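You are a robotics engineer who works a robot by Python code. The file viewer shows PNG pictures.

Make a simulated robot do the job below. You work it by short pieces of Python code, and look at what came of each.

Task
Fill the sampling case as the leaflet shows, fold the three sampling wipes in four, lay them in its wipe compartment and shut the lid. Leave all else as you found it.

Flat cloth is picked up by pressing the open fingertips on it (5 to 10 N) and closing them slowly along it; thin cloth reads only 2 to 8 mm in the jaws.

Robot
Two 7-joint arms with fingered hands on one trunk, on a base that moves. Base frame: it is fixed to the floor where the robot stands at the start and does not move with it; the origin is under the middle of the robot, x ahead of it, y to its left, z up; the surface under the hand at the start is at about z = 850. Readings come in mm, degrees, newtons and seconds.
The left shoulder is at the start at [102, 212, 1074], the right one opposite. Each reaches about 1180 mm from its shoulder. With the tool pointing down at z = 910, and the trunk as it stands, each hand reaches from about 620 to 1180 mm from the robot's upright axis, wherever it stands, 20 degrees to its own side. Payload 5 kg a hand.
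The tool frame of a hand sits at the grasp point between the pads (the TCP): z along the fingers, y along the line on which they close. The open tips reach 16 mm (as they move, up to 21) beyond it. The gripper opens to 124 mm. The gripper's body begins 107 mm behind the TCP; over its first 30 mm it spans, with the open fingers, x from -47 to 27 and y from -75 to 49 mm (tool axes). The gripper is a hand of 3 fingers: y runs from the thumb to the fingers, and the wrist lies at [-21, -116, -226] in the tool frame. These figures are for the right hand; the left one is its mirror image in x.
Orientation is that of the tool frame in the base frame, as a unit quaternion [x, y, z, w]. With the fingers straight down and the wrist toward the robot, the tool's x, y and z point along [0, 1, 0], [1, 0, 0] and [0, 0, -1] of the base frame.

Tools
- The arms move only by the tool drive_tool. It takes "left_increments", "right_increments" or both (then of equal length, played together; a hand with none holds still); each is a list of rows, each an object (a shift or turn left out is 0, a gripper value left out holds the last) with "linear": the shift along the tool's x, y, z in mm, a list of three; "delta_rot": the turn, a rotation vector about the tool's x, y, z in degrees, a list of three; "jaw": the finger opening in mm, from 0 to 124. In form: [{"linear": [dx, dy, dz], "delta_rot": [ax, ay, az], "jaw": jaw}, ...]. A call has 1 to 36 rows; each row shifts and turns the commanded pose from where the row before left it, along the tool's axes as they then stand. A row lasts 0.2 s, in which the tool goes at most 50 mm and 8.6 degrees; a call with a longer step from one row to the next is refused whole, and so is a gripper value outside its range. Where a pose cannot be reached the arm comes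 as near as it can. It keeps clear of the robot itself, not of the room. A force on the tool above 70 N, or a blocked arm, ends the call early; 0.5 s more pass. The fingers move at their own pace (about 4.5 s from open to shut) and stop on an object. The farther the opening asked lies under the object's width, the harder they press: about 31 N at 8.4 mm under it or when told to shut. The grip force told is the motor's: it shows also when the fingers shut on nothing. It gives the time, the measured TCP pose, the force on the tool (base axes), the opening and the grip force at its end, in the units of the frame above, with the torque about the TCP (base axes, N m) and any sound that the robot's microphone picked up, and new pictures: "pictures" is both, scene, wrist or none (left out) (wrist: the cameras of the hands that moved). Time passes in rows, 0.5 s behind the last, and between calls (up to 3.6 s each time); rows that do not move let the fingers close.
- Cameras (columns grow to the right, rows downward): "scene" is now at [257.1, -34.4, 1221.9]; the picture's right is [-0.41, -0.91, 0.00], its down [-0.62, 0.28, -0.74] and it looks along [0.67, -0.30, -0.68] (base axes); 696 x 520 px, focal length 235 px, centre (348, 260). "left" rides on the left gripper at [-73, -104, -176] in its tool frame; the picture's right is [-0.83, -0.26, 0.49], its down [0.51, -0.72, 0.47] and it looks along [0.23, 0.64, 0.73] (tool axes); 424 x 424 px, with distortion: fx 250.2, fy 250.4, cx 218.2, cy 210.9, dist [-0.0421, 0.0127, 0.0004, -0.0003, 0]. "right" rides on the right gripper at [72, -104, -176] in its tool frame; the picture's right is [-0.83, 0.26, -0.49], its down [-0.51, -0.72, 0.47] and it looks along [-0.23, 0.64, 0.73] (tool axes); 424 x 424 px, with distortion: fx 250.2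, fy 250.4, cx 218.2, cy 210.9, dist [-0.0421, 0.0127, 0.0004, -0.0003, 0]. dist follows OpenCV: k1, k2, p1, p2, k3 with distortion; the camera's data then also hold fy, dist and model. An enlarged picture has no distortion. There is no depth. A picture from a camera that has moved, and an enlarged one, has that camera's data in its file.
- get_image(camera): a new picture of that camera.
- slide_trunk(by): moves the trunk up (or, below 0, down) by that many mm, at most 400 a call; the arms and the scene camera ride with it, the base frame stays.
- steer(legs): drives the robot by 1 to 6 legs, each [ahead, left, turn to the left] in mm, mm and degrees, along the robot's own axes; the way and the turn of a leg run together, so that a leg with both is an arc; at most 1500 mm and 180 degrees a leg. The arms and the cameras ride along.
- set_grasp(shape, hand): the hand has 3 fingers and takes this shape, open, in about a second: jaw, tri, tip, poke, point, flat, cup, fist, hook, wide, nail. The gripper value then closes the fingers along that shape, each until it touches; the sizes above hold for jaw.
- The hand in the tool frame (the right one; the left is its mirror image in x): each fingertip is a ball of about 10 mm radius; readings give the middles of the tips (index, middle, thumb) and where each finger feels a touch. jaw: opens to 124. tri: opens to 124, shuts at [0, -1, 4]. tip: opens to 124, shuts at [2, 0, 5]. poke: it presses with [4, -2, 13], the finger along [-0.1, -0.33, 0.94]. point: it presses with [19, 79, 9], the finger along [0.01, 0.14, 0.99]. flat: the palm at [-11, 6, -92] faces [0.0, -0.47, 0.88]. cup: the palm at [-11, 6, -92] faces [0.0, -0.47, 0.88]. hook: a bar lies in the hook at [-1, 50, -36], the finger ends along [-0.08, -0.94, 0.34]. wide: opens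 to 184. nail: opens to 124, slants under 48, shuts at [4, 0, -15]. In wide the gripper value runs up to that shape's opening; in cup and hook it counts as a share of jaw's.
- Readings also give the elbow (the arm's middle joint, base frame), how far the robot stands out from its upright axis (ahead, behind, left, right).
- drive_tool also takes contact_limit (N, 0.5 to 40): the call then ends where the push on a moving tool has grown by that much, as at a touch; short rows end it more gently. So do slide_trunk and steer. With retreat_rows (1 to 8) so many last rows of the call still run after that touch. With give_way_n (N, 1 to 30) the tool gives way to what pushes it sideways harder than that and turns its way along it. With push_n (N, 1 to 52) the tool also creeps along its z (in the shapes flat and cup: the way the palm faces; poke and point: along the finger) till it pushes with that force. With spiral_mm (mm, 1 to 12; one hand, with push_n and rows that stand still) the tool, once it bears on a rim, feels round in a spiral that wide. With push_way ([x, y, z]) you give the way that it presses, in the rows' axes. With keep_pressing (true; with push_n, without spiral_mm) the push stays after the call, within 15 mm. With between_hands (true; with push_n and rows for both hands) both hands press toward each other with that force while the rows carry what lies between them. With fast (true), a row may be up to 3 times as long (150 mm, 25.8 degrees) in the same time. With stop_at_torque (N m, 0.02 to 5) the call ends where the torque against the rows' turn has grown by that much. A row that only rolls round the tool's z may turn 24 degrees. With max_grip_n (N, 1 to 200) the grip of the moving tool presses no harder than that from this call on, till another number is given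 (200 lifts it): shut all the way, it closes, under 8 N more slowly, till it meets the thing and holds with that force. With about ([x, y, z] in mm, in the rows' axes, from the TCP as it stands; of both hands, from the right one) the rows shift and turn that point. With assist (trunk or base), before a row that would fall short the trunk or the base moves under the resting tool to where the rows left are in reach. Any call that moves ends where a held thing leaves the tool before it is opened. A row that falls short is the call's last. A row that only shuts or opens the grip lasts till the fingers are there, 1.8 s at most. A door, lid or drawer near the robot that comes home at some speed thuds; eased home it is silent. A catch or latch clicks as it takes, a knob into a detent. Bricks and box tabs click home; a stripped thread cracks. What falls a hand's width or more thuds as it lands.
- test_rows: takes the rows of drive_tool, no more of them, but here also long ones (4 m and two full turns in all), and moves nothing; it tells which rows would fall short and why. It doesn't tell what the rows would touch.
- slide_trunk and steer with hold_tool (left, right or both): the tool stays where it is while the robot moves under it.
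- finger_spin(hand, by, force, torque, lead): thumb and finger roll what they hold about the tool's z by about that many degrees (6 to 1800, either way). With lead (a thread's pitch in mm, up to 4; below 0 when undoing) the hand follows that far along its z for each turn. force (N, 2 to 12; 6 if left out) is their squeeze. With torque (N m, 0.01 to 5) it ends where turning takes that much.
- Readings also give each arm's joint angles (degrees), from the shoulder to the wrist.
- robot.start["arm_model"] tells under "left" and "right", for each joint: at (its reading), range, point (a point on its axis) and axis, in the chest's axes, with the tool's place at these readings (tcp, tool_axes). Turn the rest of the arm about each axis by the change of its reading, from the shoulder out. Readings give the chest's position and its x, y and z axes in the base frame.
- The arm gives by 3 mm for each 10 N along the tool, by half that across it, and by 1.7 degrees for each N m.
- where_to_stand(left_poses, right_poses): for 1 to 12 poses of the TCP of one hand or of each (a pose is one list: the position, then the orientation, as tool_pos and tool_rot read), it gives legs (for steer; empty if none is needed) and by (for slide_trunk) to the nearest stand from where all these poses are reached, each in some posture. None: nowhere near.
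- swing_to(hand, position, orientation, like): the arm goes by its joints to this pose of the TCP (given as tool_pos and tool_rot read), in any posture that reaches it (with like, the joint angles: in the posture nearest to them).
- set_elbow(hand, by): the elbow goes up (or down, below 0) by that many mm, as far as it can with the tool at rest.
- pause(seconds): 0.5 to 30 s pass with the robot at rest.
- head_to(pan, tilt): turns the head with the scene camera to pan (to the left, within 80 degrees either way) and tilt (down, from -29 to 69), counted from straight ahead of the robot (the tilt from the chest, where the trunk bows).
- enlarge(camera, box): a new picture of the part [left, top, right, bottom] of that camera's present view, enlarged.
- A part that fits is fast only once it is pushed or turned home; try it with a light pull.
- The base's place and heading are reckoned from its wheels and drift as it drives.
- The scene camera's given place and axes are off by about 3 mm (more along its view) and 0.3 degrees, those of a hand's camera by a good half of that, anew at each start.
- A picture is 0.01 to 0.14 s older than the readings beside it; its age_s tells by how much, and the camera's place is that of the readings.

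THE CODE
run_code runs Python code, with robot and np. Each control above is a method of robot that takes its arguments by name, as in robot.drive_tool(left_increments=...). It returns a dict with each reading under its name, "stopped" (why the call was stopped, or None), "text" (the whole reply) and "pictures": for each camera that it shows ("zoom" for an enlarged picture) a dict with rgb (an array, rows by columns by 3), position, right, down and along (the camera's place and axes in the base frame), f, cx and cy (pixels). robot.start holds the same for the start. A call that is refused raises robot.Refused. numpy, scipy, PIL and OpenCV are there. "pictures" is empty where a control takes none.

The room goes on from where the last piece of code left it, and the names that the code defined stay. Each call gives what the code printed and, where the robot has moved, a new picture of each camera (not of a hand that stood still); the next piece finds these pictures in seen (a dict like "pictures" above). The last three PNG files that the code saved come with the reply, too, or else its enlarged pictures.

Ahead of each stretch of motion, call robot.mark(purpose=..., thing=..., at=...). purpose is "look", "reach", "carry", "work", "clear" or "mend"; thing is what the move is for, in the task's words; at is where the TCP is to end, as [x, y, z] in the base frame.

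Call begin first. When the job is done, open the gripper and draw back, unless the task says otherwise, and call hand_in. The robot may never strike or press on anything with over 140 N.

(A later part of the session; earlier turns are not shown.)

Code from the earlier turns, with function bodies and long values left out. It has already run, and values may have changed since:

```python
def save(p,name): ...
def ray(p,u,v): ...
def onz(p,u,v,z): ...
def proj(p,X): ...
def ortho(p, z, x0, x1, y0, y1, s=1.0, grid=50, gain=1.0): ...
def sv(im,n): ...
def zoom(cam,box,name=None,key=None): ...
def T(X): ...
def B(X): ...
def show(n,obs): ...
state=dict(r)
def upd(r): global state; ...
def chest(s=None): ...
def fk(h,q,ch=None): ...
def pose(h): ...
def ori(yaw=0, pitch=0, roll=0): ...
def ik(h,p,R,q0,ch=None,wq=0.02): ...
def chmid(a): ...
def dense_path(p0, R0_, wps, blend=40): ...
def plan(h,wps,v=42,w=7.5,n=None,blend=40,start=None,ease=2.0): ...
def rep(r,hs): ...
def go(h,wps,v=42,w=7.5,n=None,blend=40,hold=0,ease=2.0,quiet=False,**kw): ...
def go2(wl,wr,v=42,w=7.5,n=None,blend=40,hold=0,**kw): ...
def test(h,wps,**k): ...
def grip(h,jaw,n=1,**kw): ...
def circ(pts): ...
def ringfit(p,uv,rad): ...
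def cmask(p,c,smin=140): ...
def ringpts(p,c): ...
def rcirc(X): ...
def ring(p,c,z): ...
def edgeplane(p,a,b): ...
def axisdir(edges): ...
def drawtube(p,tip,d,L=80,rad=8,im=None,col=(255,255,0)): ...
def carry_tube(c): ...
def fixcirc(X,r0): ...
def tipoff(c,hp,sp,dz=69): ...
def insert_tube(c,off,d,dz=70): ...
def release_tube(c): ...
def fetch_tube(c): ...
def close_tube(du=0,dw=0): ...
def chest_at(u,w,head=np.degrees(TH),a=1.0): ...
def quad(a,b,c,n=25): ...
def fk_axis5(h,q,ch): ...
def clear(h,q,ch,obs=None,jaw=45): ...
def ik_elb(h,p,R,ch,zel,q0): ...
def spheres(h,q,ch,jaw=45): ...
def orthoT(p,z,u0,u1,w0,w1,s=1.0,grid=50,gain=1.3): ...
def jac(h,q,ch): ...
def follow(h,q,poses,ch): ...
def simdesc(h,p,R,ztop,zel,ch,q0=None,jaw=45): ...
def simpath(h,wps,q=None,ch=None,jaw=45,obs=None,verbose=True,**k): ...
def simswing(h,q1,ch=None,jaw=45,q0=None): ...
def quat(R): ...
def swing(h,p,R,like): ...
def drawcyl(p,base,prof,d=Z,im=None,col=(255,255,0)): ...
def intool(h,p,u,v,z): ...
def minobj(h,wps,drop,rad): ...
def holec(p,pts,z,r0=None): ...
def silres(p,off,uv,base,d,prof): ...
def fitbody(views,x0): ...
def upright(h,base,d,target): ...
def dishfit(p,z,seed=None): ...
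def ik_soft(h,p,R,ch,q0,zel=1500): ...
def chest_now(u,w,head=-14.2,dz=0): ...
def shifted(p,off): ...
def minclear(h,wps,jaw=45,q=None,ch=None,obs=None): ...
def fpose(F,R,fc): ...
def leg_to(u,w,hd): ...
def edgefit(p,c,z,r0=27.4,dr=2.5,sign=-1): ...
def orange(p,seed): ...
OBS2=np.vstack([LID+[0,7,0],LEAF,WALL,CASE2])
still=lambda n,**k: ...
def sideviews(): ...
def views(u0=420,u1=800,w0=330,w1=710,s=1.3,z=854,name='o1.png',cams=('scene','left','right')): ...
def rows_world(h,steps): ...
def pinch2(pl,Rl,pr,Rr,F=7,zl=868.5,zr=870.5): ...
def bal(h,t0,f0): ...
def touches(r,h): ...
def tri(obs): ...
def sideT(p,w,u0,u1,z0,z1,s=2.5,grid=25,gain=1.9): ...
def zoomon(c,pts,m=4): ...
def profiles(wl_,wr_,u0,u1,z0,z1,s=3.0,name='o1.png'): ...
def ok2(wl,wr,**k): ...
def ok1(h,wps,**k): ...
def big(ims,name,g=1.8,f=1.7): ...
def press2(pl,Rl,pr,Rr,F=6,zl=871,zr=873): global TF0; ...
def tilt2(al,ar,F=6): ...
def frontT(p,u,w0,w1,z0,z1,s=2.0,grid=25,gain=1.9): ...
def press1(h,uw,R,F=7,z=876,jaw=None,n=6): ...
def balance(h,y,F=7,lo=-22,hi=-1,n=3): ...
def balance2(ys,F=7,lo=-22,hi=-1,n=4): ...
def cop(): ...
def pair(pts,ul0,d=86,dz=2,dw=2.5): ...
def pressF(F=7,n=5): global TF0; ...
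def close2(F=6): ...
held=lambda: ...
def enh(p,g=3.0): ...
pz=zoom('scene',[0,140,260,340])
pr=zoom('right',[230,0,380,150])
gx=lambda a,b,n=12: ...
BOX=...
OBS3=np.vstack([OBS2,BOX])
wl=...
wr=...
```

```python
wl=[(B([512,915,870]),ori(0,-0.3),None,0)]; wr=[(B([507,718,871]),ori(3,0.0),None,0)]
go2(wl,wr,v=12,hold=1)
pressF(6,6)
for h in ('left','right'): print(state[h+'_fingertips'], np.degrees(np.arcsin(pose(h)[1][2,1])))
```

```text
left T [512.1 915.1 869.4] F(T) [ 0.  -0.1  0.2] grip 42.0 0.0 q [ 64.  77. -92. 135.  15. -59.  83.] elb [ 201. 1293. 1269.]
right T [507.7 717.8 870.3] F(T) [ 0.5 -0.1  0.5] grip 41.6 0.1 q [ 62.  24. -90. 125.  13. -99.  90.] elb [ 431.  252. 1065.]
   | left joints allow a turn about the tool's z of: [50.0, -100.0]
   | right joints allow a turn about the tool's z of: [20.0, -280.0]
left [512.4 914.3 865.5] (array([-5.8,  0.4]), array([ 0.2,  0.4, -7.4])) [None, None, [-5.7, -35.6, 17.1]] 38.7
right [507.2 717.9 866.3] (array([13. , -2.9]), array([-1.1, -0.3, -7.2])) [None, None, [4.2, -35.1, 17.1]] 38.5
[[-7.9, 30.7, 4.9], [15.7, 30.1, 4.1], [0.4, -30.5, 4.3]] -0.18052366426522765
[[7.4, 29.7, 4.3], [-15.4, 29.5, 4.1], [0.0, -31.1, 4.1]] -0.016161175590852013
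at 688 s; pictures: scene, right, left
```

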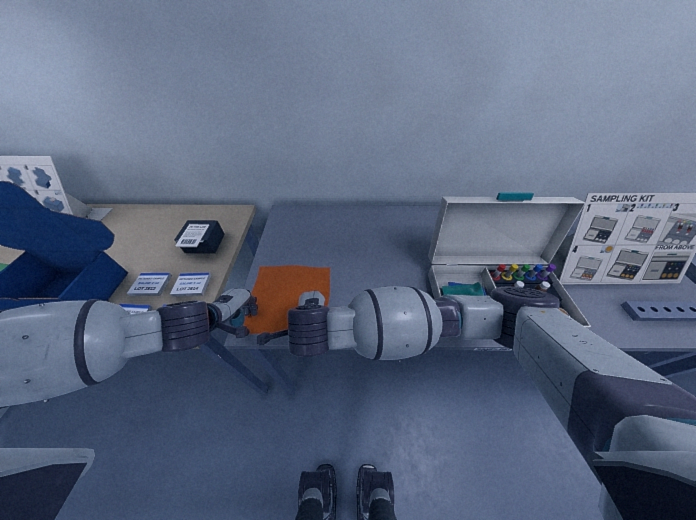

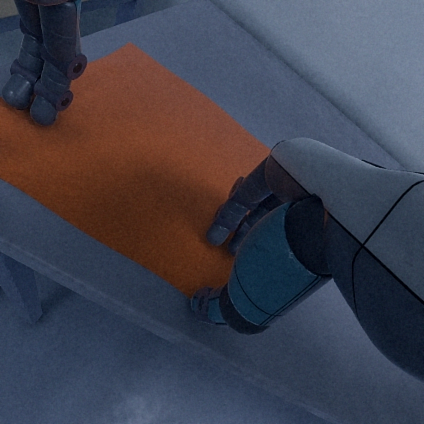

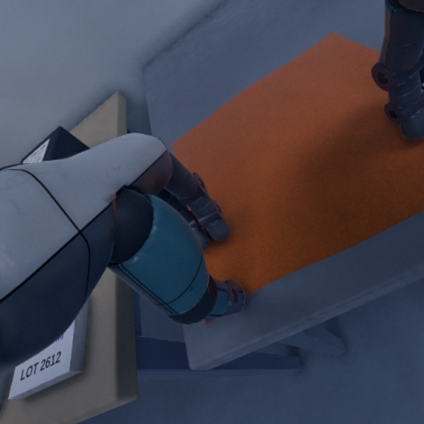

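```python
robot.mark(purpose='work',thing='orange sampling wipe',at=B([505,640,1118]).tolist())
close2(6)
wl=[(B([516,914,902]),ori(0,0),None,0)]; wr=[(B([511,718,903]),ori(3,0),None,0)]
r=go2(wl,wr,v=14,hold=1); print(held())
if held():
    wl=[(B([550,905,1020]),ori(0,-5),None,50),(B([525,850,1122]),ori(-1,-12),None,60),(B([505,640,1122]),ori(-2,-14),None,0)]
    wr=[(B([548,709,1021]),ori(3,-5),None,50),(B([525,654,1123]),ori(2,-12),None,60),(B([505,444,1123]),ori(2,-14),None,0)]
    simpath('left',wl,obs=OBS3); simpath('right',wr,obs=OBS3)
    if ok2(wl,wr,v=30):
        r=go2(wl,wr,v=30,hold=3); print(held())
        ps=zoomon('scene',[B([470,700,1130]),B([470,380,850]),B([470,700,850]),B([540,380,1130])])
        sv(enh(ps),'z1.png')
        pr=zoom('right',[0,130,240,370]); pl=zoom('left',[200,110,424,334]); big([pr,pl],'z2.png',g=2.0,f=2.0)
```

```text
left [511.8 914.  864.7] 0.0 25.1 [[-9.2, 2.0, 4.3], [16.6, 1.7, 3.0], [1.9, -5.3, 2.1]] None
right [507.2 718.1 865.9] 0.0 24.7 [[10.5, 3.9, 5.1], [-14.7, 1.4, 4.1], [-1.3, -4.1, 2.6]] None
left T [516.9 915.  899.7] F(T) [-0.2 -0.1  0.2] grip 0.0 3.0 q [ 65.  78. -90. 138.  19. -61.  81.] elb [ 195. 1297. 1279.]
right T [511.9 717.6 900.5] F(T) [ 0.5 -0.5  0.3] grip 0.0 25.0 q [  63.   24.  -88.  127.   15. -101.   89.] elb [ 440.  252. 1075.]
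   | left joints allow a turn about the tool's z of: [250.0, -90.0]
   | right joints allow a turn about the tool's z of: [20.0, -270.0]
False
at 693 s; pictures: scene, right, left
```

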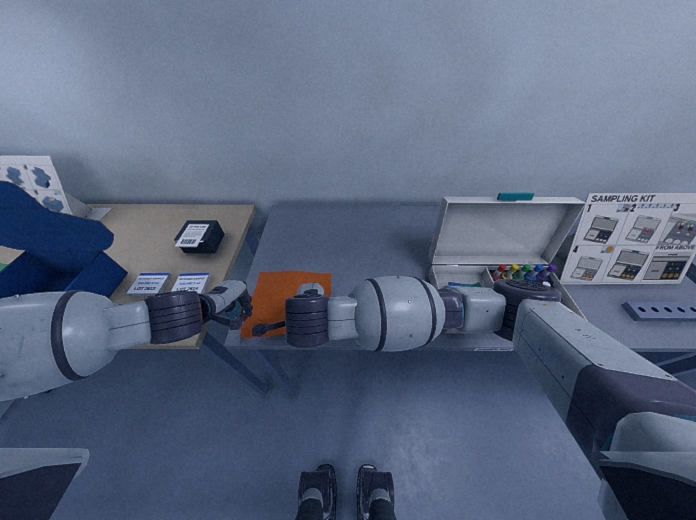

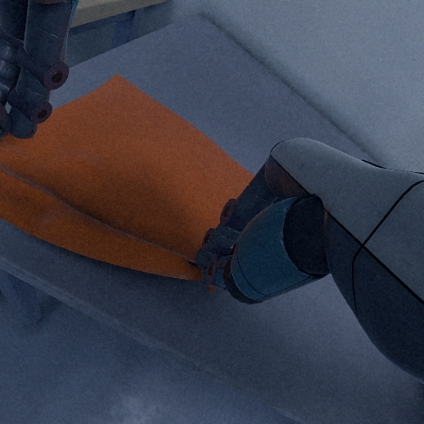

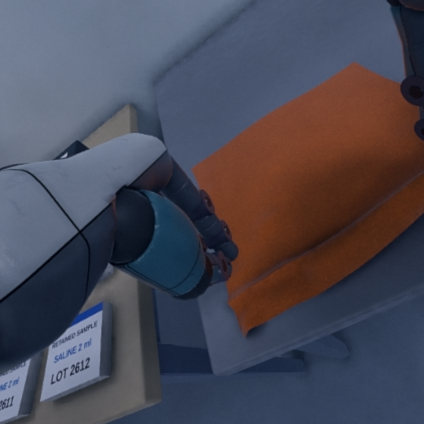

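```python
views(440,620,780,980,3.0,name='now.png',z=853)
pl=zoom('left',[190,220,330,360]); pr=zoom('right',[0,110,140,250]); big([pl,pr],'z2.png',g=2.0,f=1.8)
```

```text
at 693 s; pictures: now.png, z2.png
```

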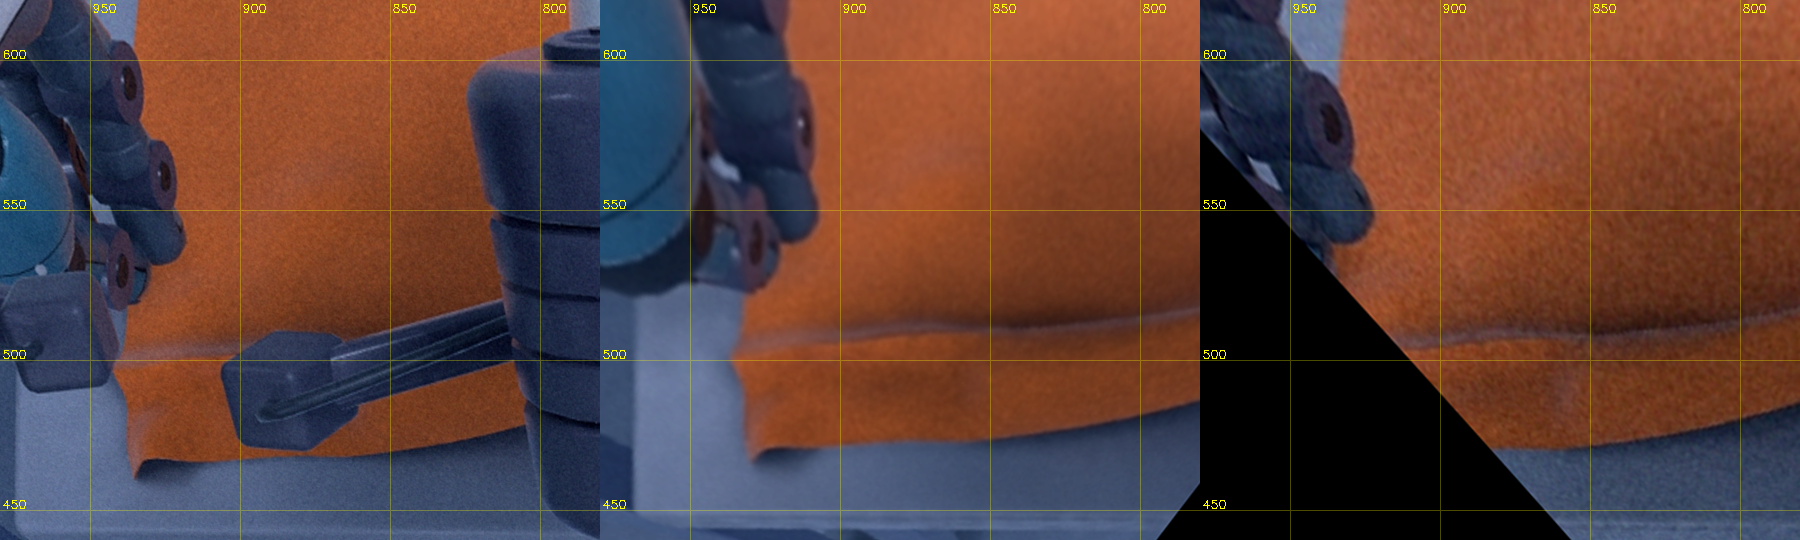

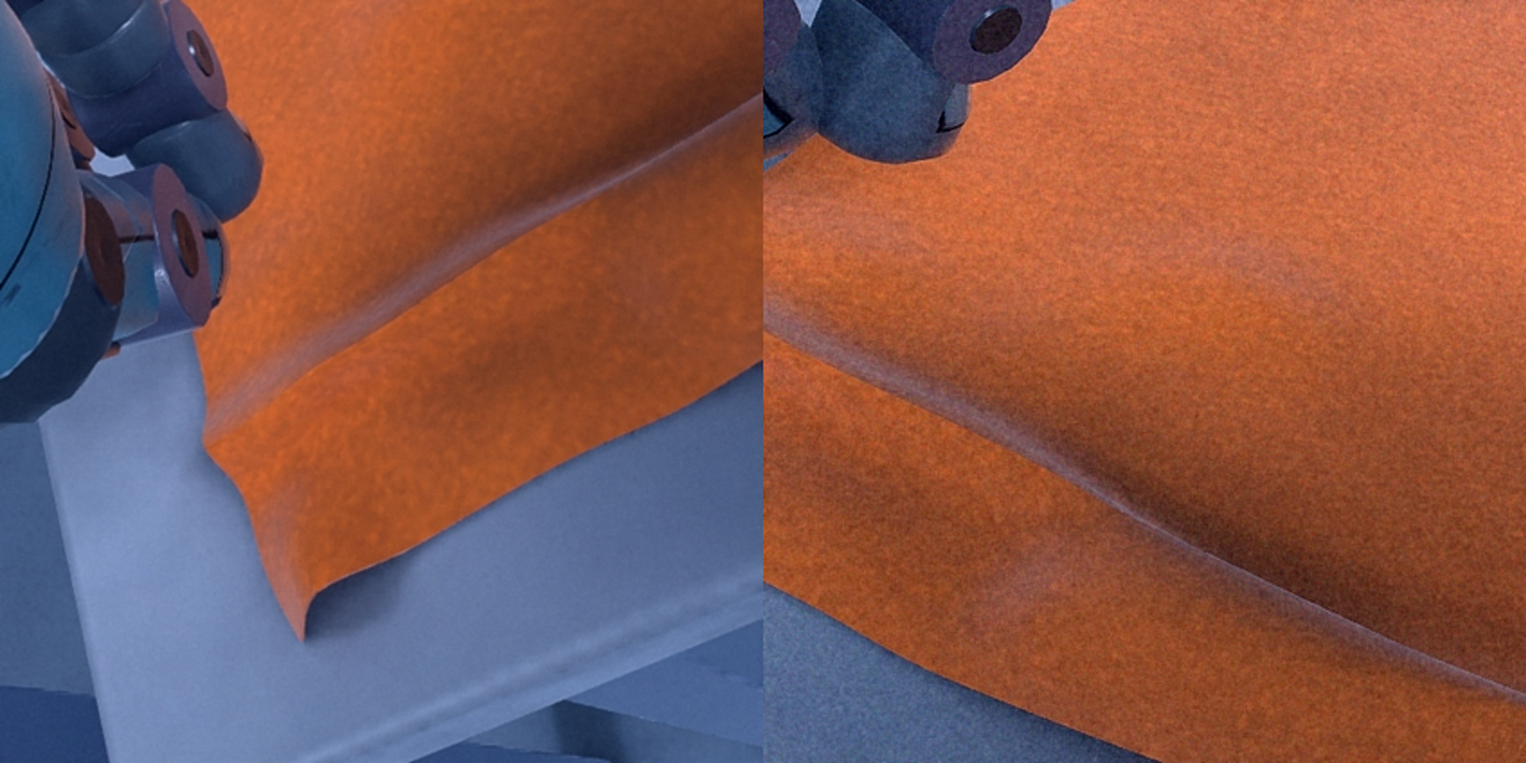

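```python
robot.mark(purpose='mend',thing='orange sampling wipe',at=B([506,905,866]).tolist())
go('left',[(B([510,909,897]),ori(0,0),40,0)],v=10,hold=5,quiet=True)
go('left',[(B([506,905,885]),ori(0,0.0),None,6),(B([506,905,870]),ori(0,0.0),None,0)],v=12,hold=1)
TF0['left']=(np.array(state['left_torque']),np.array(state['left_wrist_force']))
r=upd(robot.drive_tool(left_increments=still(6),push_n=6))
print(T(pose('left')[0]),bal('left',*TF0['left']),r.get('left_touch'),state['left_fingertips'])
pl=zoom('left',[170,200,300,330]); big([pl],'z2.png',g=2.0,f=1.8)
```

```text
left T [506.2 904.9 869.7] F(T) [-0.  -0.2  0.1] grip 42.0 0.1 q [ 62.  76. -90. 136.  14. -61.  84.] elb [ 204. 1290. 1261.]
   | left joints allow a turn about the tool's z of: [50.0, -40.0]
[506.4 905.1 864.7] (array([-3.3,  8.1]), array([ 0.3,  0.6, -4.3])) [[-12.4, 26.0, 15.5], None, [-6.7, -27.6, 15.6]] [[-8.1, 24.7, 3.6], [16.4, 27.3, 4.1], [-0.5, -23.7, 2.7]]
at 698 s; pictures: scene, left, z2.png
```

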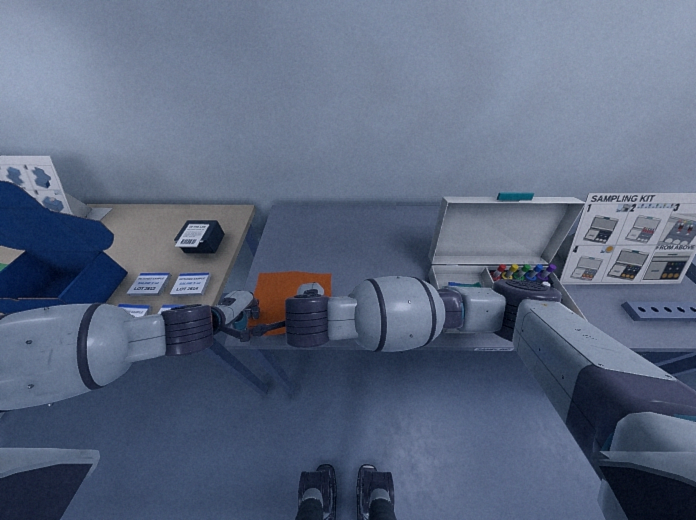

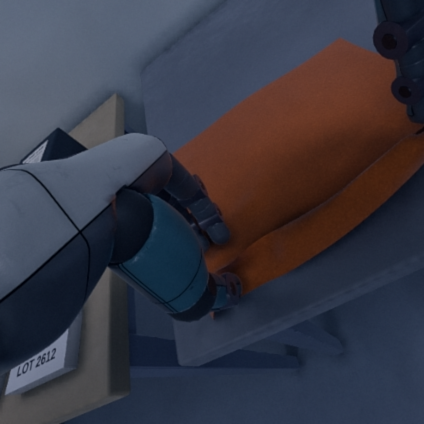

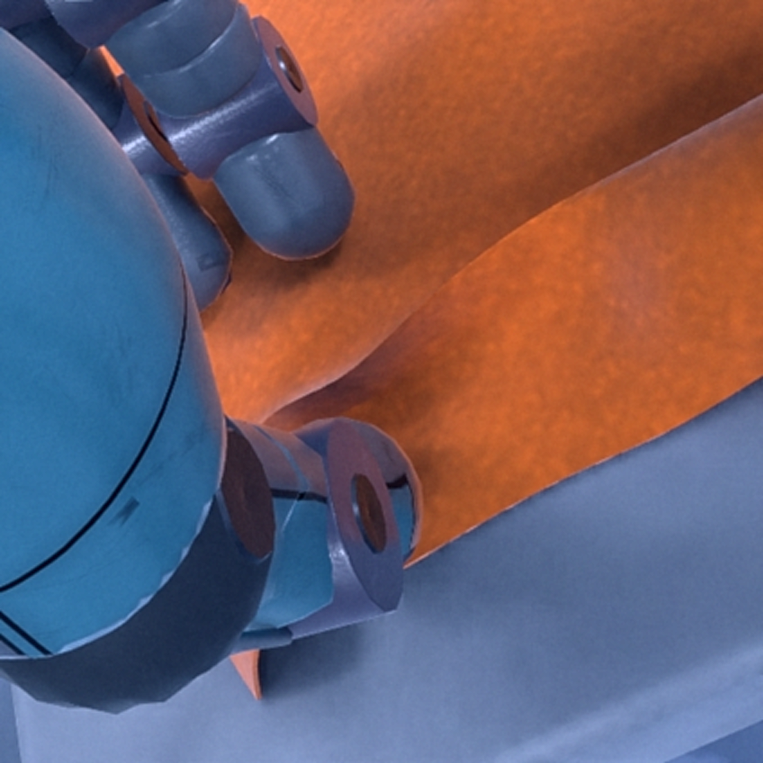

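```python
r=upd(robot.drive_tool(left_increments=[{'jaw':0.0}]+still(2),push_n=6,max_grip_n=25))
print(state['left_fingertips'],state['left_grip_force'])
r=go('left',[(B([511,908,902]),ori(0,0),None,0)],v=14,hold=1); print(held())
if held():
    robot.mark(purpose='work',thing='orange sampling wipe',at=B([505,640,1122]).tolist())
    wl=[(B([550,902,1020]),ori(0,-5),None,50),(B([525,848,1122]),ori(-1,-12),None,60),(B([505,638,1122]),ori(-2,-14),None,0)]
    wr=[(B([549,710,1021]),ori(3,-5),None,50),(B([525,655,1123]),ori(2,-12),None,60),(B([505,445,1123]),ori(2,-14),None,0)]
    simpath('left',wl,obs=OBS3); simpath('right',wr,obs=OBS3)
    if ok2(wl,wr,v=30):
        r=go2(wl,wr,v=30,hold=3); print(held())
        ps=zoomon('scene',[B([470,700,1130]),B([470,380,850]),B([470,700,850]),B([540,380,1130])])
        sv(enh(ps),'z1.png')
        pr=zoom('right',[0,130,240,370]); pl=zoom('left',[200,110,424,334]); big([pr,pl],'z2.png',g=2.0,f=2.0)
```

```text
[[-8.0, 9.7, 2.7], [14.9, 6.7, 1.9], [0.6, -0.5, -1.0]] 24.7
STOPPED: stopped in row 4 (left hand): the held thing left the tool; the commanded pose is now the measured one
left T [510.2 907.4 891.7] F(T) [ 0.3 -0.3  0.1] grip 0.0 9.3 q [ 63.  78. -89. 138.  17. -61.  81.] elb [ 197. 1294. 1271.]
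   | left joints allow a turn about the tool's z of: [250.0, -90.0]
   | stopped in row 4 (left hand): the held thing left the tool; the commanded pose is now the measured one
False
at 701 s; pictures: scene, left
```

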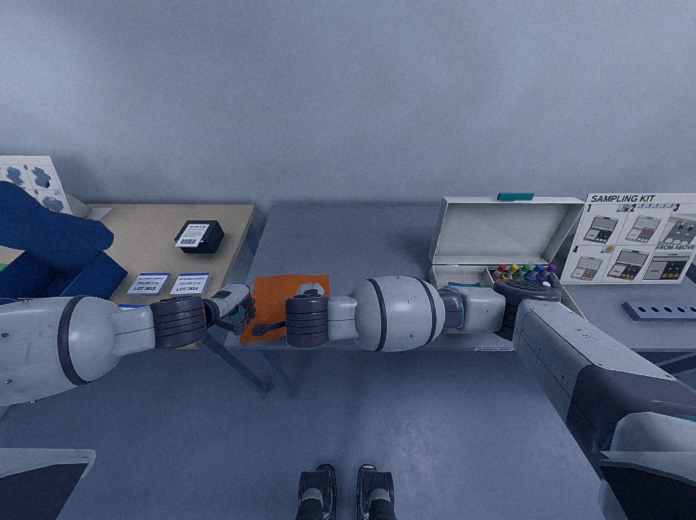

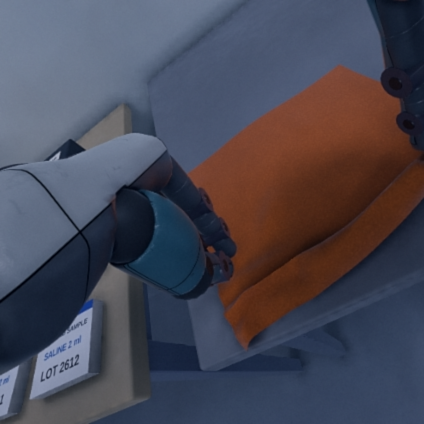

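```python
views(420,600,780,980,3.0,name='now.png',z=853)
pl=zoom('left',[190,220,330,360]); pr=zoom('right',[0,110,140,250]); big([pl,pr],'z2.png',g=2.0,f=1.8)
print(state['left_fingertips'],state['left_grip_force'],state['right_grip_force'])
```

```text
[[-7.8, 9.4, 6.2], [15.1, 6.2, 5.2], [0.4, -6.6, 2.2]] 9.3 24.3
at 701 s; pictures: now.png, z2.png
```

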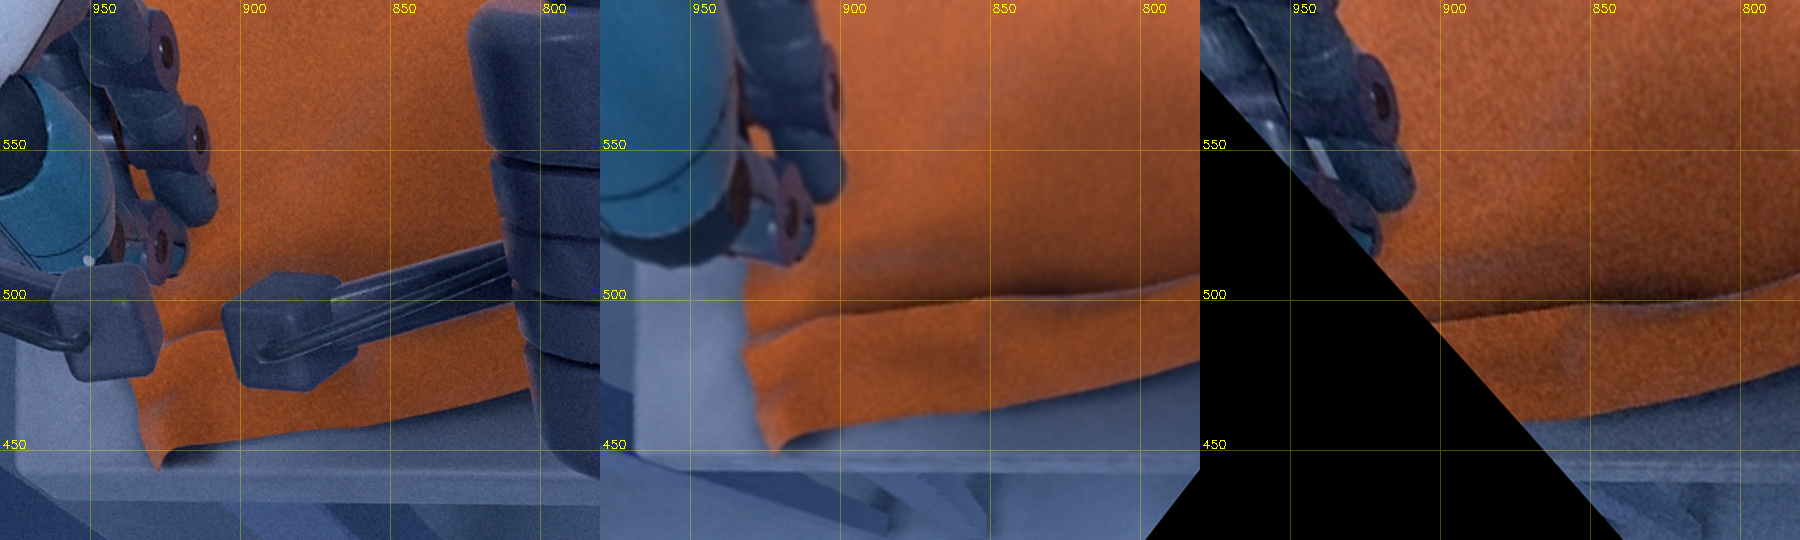

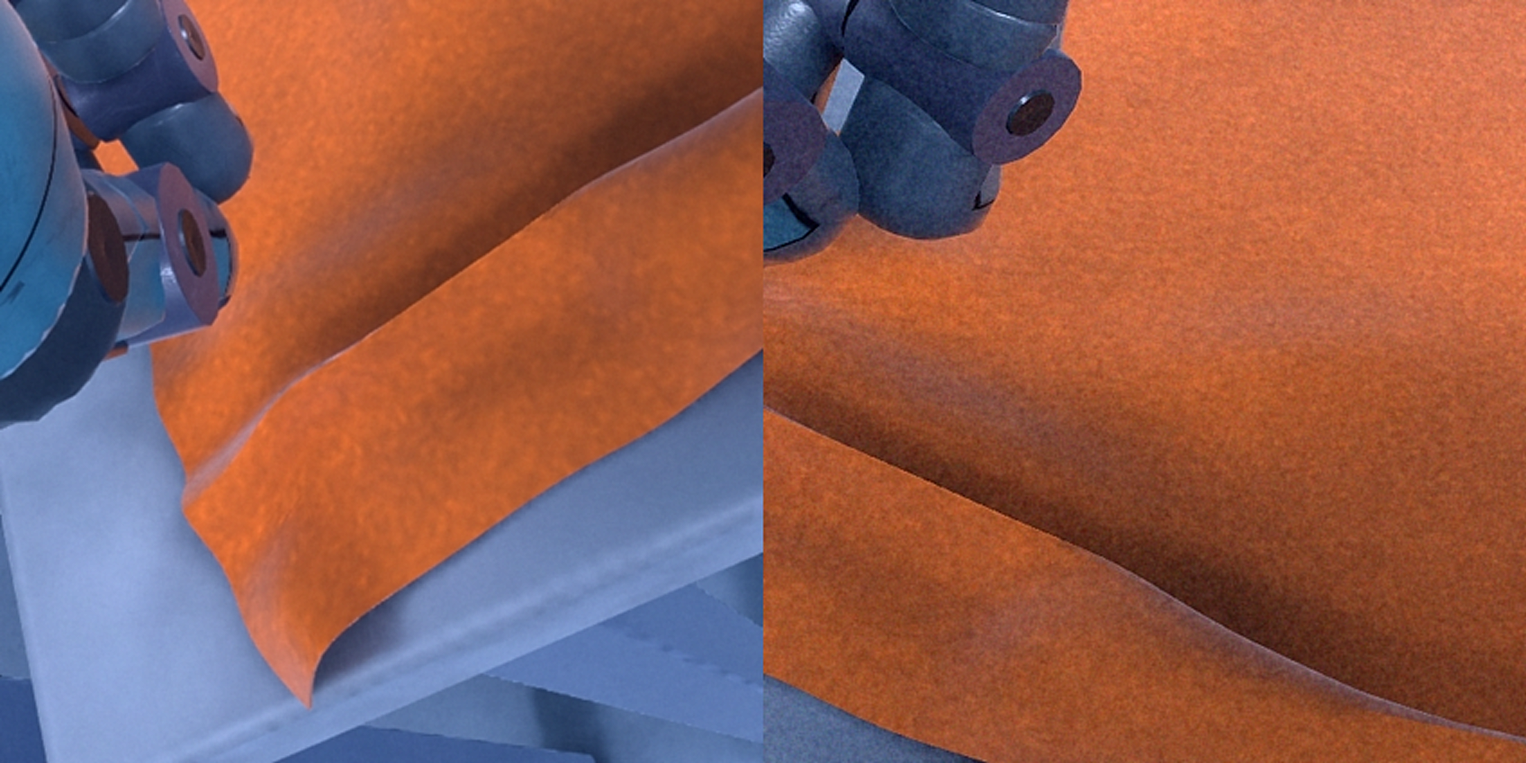

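```python
robot.mark(purpose='mend',thing='orange sampling wipe',at=B([499,903,866]).tolist())
go('left',[(B([500,903,886]),ori(2,0.6),45,0)],v=8,hold=6,quiet=True)
go('left',[(B([499,903,870]),ori(2,0.6),None,0)],v=12,hold=1)
print(state['left_fingertips'])
TF0['left']=(np.array(state['left_torque']),np.array(state['left_wrist_force']))
r=upd(robot.drive_tool(left_increments=still(7),push_n=8))
print(T(pose('left')[0]),bal('left',*TF0['left']),r.get('left_touch'),state['left_fingertips'],state['left_grip_width'])
pl=zoom('left',[170,200,300,330]); big([pl],'z2.png',g=2.0,f=1.8)
```

```text
left T [499.3 903.5 869.6] F(T) [ 0.  -0.2  0. ] grip 44.0 0.0 q [ 60.  76. -89. 137.  12. -63.  86.] elb [ 201. 1291. 1257.]
   | left joints allow a turn about the tool's z of: [50.0, -40.0]
[[-9.6, 32.0, 5.0], [15.1, 32.6, 4.6], [0.2, -32.4, 3.8]]
[499.1 903.5 865.9] (array([  0.8, -41.7]), array([ 0.9,  0.9, -8.3])) [None, None, [-5.1, -38.5, 16.2]] [[-9.6, 32.0, 5.0], [15.1, 32.6, 4.6], [0.5, -33.0, 3.5]] 43.1
at 706 s; pictures: scene, left, z2.png
```

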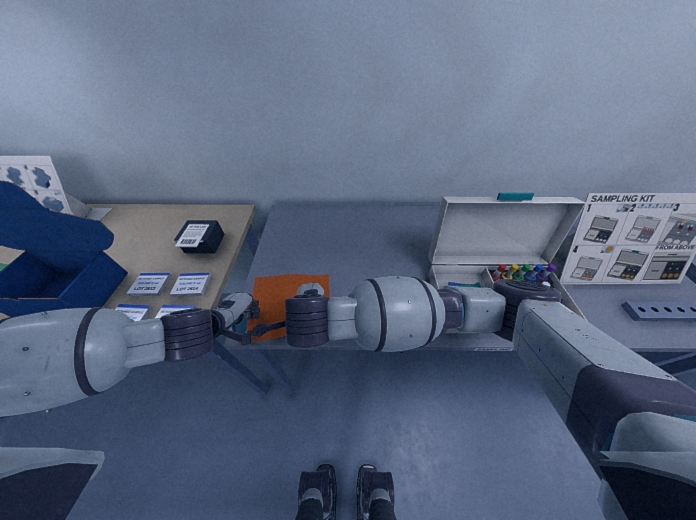

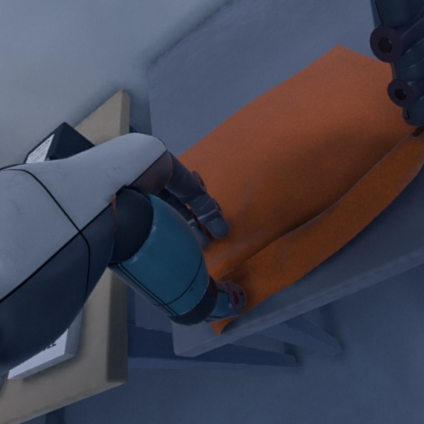

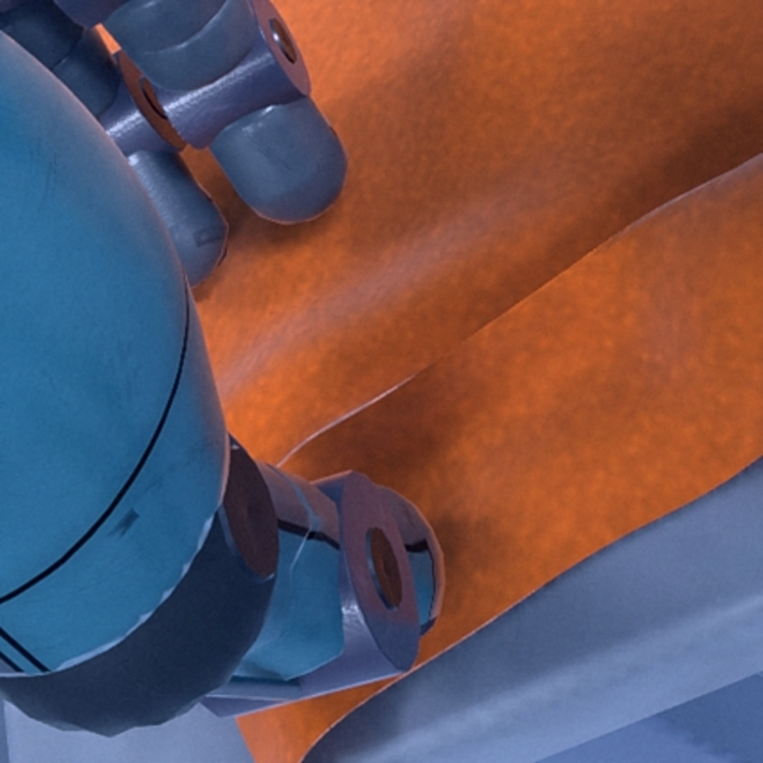

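```python
r=upd(robot.drive_tool(left_increments=[{'jaw':0.0}]+still(2),push_n=8,max_grip_n=25))
print(state['left_fingertips'],state['left_grip_force'],bal('left',*TF0['left']))
r=go('left',[(B([508,906,902]),ori(0,0),None,0)],v=14,hold=1); print(held())
pl=zoom('left',[170,200,300,330]); pr=zoom('right',[0,110,140,250]); big([pl,pr],'z2.png',g=2.0,f=1.8)
```

```text
[[-10.1, 4.0, 4.8], [15.0, 1.6, 3.6], [1.7, -11.0, 5.1]] 25.0 (array([ -2.4, -12.2]), array([ -0.9,  -0.7, -10.1]))
left T [508.6 907.  898.7] F(T) [-0.  -0.3  0.1] grip 0.0 25.5 q [ 62.  78. -87. 138.  18. -62.  81.] elb [ 193. 1295. 1272.]
   | left joints allow a turn about the tool's z of: [250.0, -90.0]
True
at 711 s; pictures: scene, left, z2.png
```

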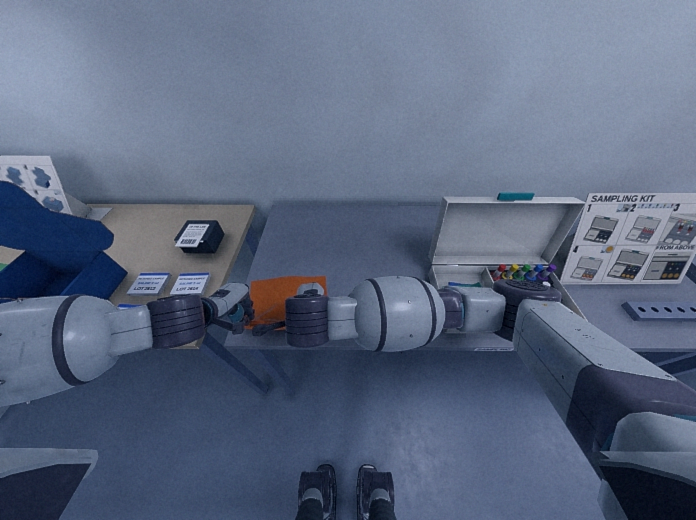

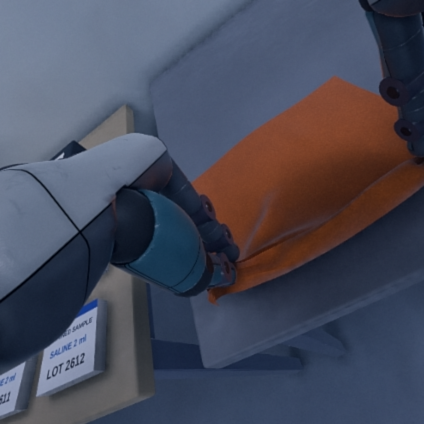

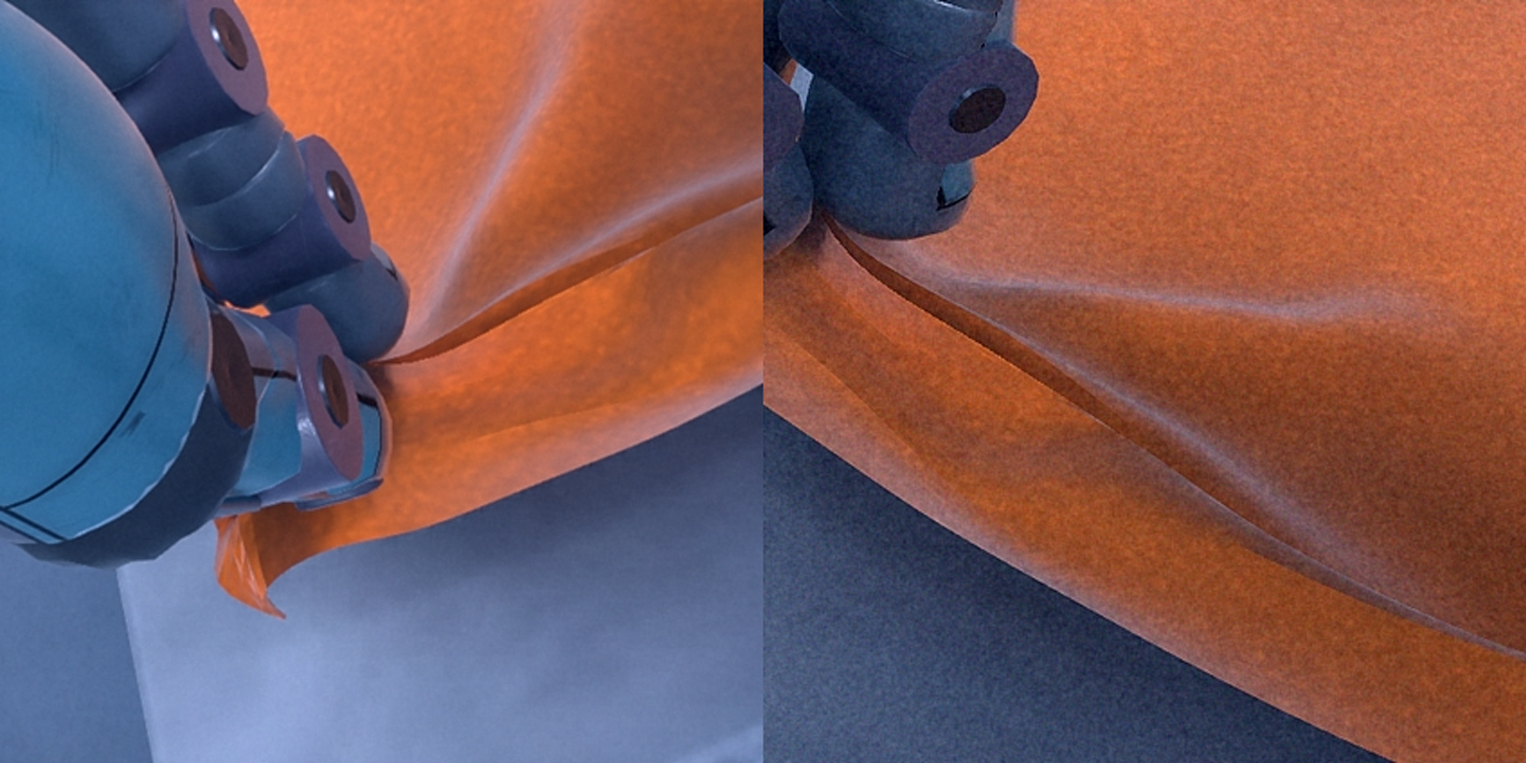

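```python
robot.mark(purpose='work',thing='orange sampling wipe',at=B([505,638,1115]).tolist())
wl=[(B([540,901,1015]),ori(0,-5),None,50),(B([525,848,1116]),ori(-1,-12),None,60),(B([505,638,1116]),ori(-2,-14),None,0)]
wr=[(B([540,710,1016]),ori(3,-5),None,50),(B([525,656,1117]),ori(2,-12),None,60),(B([505,446,1117]),ori(2,-14),None,0)]
simpath('left',wl,obs=OBS3); simpath('right',wr,obs=OBS3)
if ok2(wl,wr,v=28):
    r=go2(wl,wr,v=28,hold=3); print(held())
    ps=zoomon('scene',[B([470,700,1130]),B([470,380,850]),B([470,700,850]),B([540,380,1130])])
    sv(enh(ps),'z1.png')
    pr=zoom('right',[0,130,240,370]); pl=zoom('left',[200,110,424,334]); big([pr,pl],'z2.png',g=1.8,f=2.0)
```

```text
left 13 rows end q [  89.   37.  -76.  138.   64. -104.   92.] elb [ 484. 1094. 1275.] min clear ('upper', 197) row 10 end [('upper', 204), ('fore', 218)] err 0.0 qmin [  63.   37.  -86.  138.   20. -104.   68.] qmax [ 89.  79. -72. 142.  65. -62.  92.]
right 13 rows end q [  67.   57.  -50.  143.   63. -103.   70.] elb [ 329.   23. 1215.] min clear ('upper', 113) row 0 end [('fing', 212), ('tips', 214)] err 3.0 qmin [  64.   23.  -87.  127.   17. -115.   70.] qmax [  74.   57.  -50.  143.   63. -102.   89.]
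left T [ 504.4  638.5 1115.9] F(T) [ 0.6 -0.4  0.4] grip 0.0 25.1 q [  93.   38.  -80.  138.   65. -101.   94.] elb [ 485. 1098. 1300.]
right T [ 505.2  445.4 1117.3] F(T) [ 0.5 -0.2  0.7] grip 0.0 3.3 q [ 88.  63. -74. 143.  67. -92.  75.] elb [ 328.    0. 1308.]
   | left_mean force: [0.64, -0.63, 0.31]
   | right_mean force: [0.19, -0.26, 0.56]
   | left joints allow a turn about the tool's z of: [260.0, -120.0]
   | right joints allow a turn about the tool's z of: [90.0, -250.0]
False
at 716 s; pictures: scene, right, left, z1.png, z2.png
```

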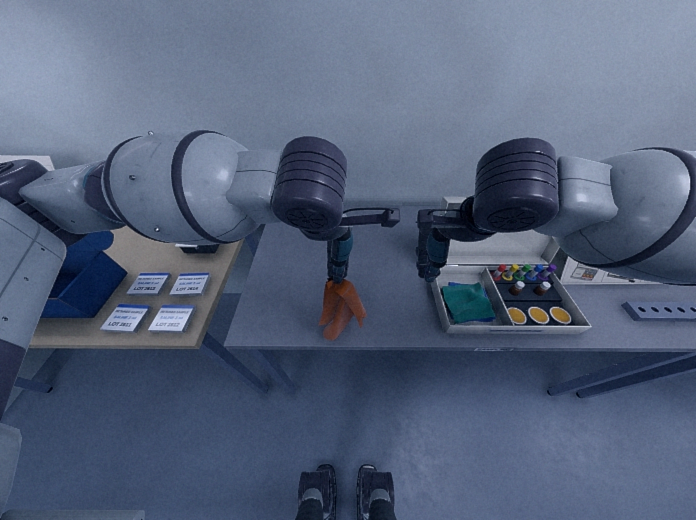

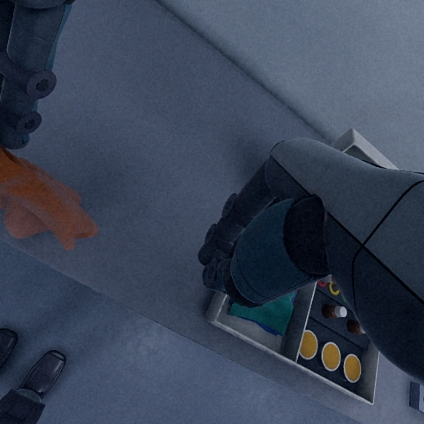

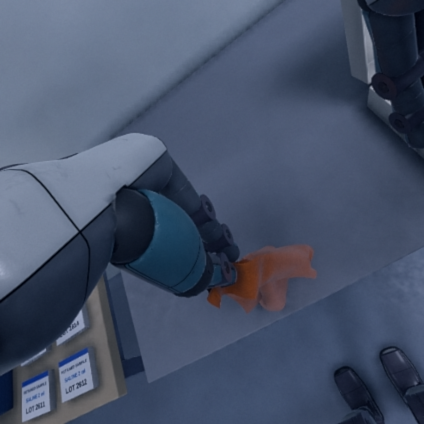

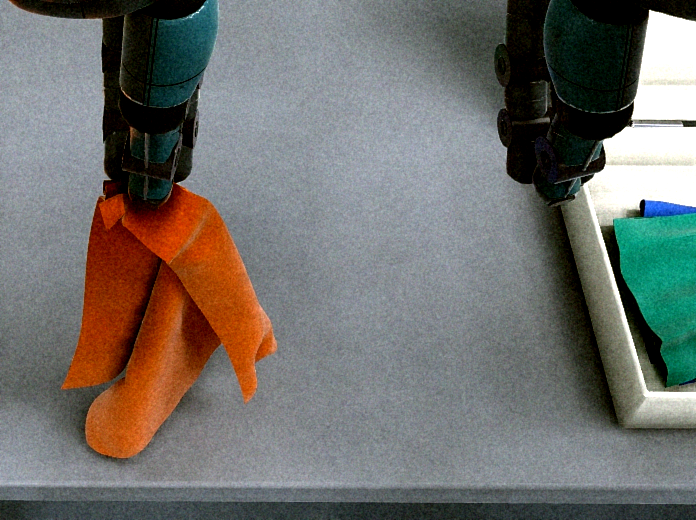

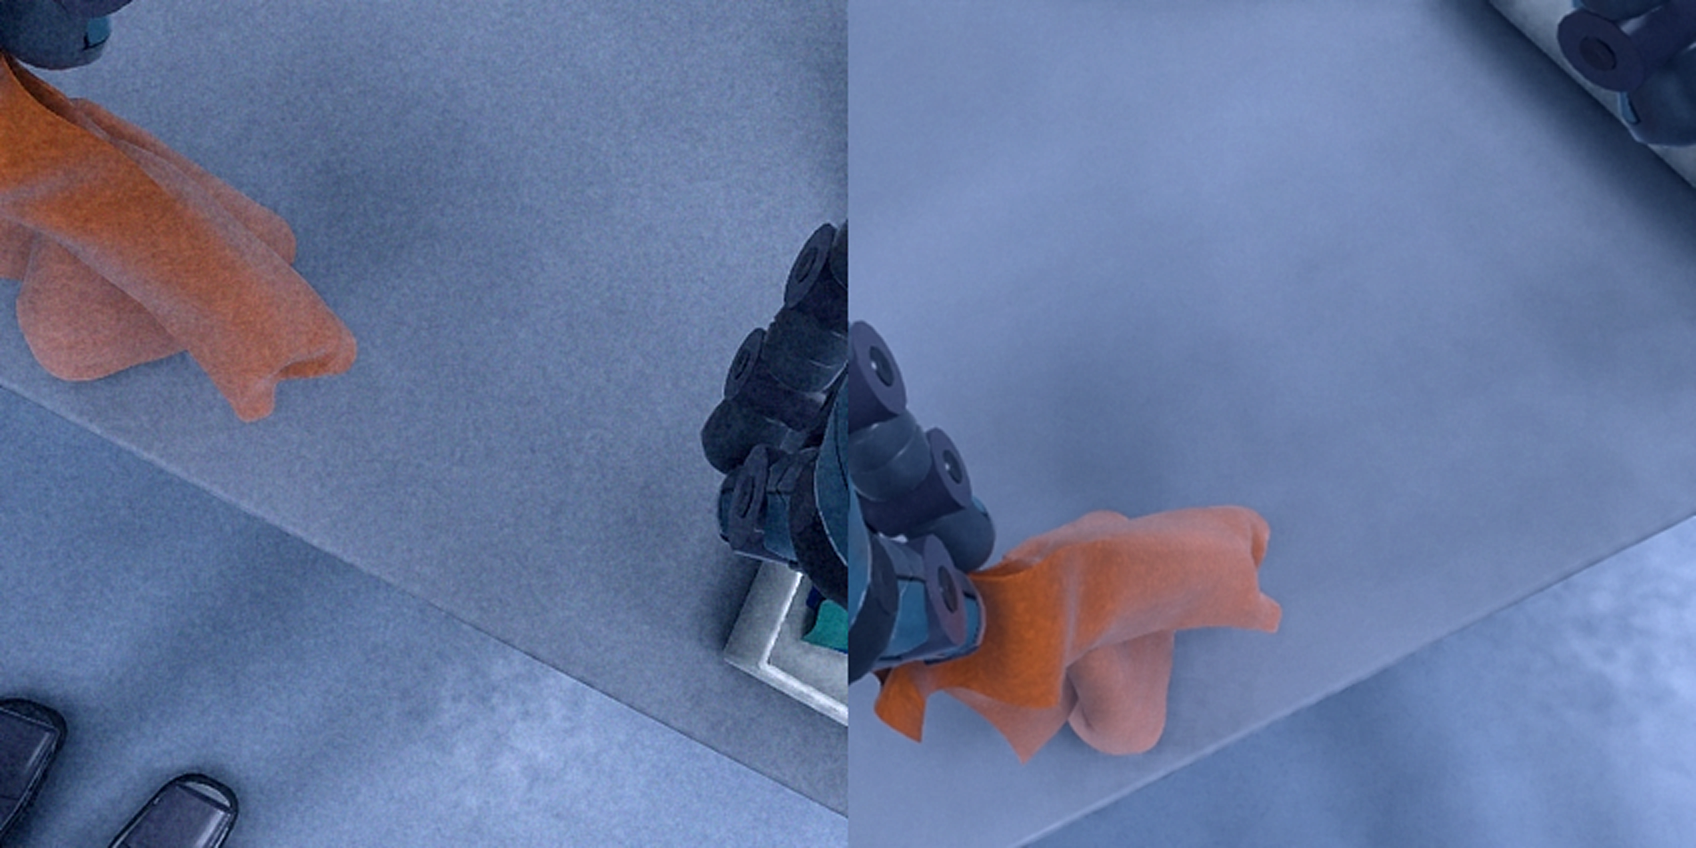

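```python
ps=zoomon('scene',[B([470,670,1110]),B([470,550,850]),B([470,670,850]),B([560,550,1000])]); sv(enh(ps),'z1.png')
pr=zoom('right',[0,140,130,270]); pl=zoom('left',[200,210,330,340]); big([pr,pl],'z2.png',g=1.9,f=2.0)
```

```text
at 720 s; pictures: z1.png, z2.png
```

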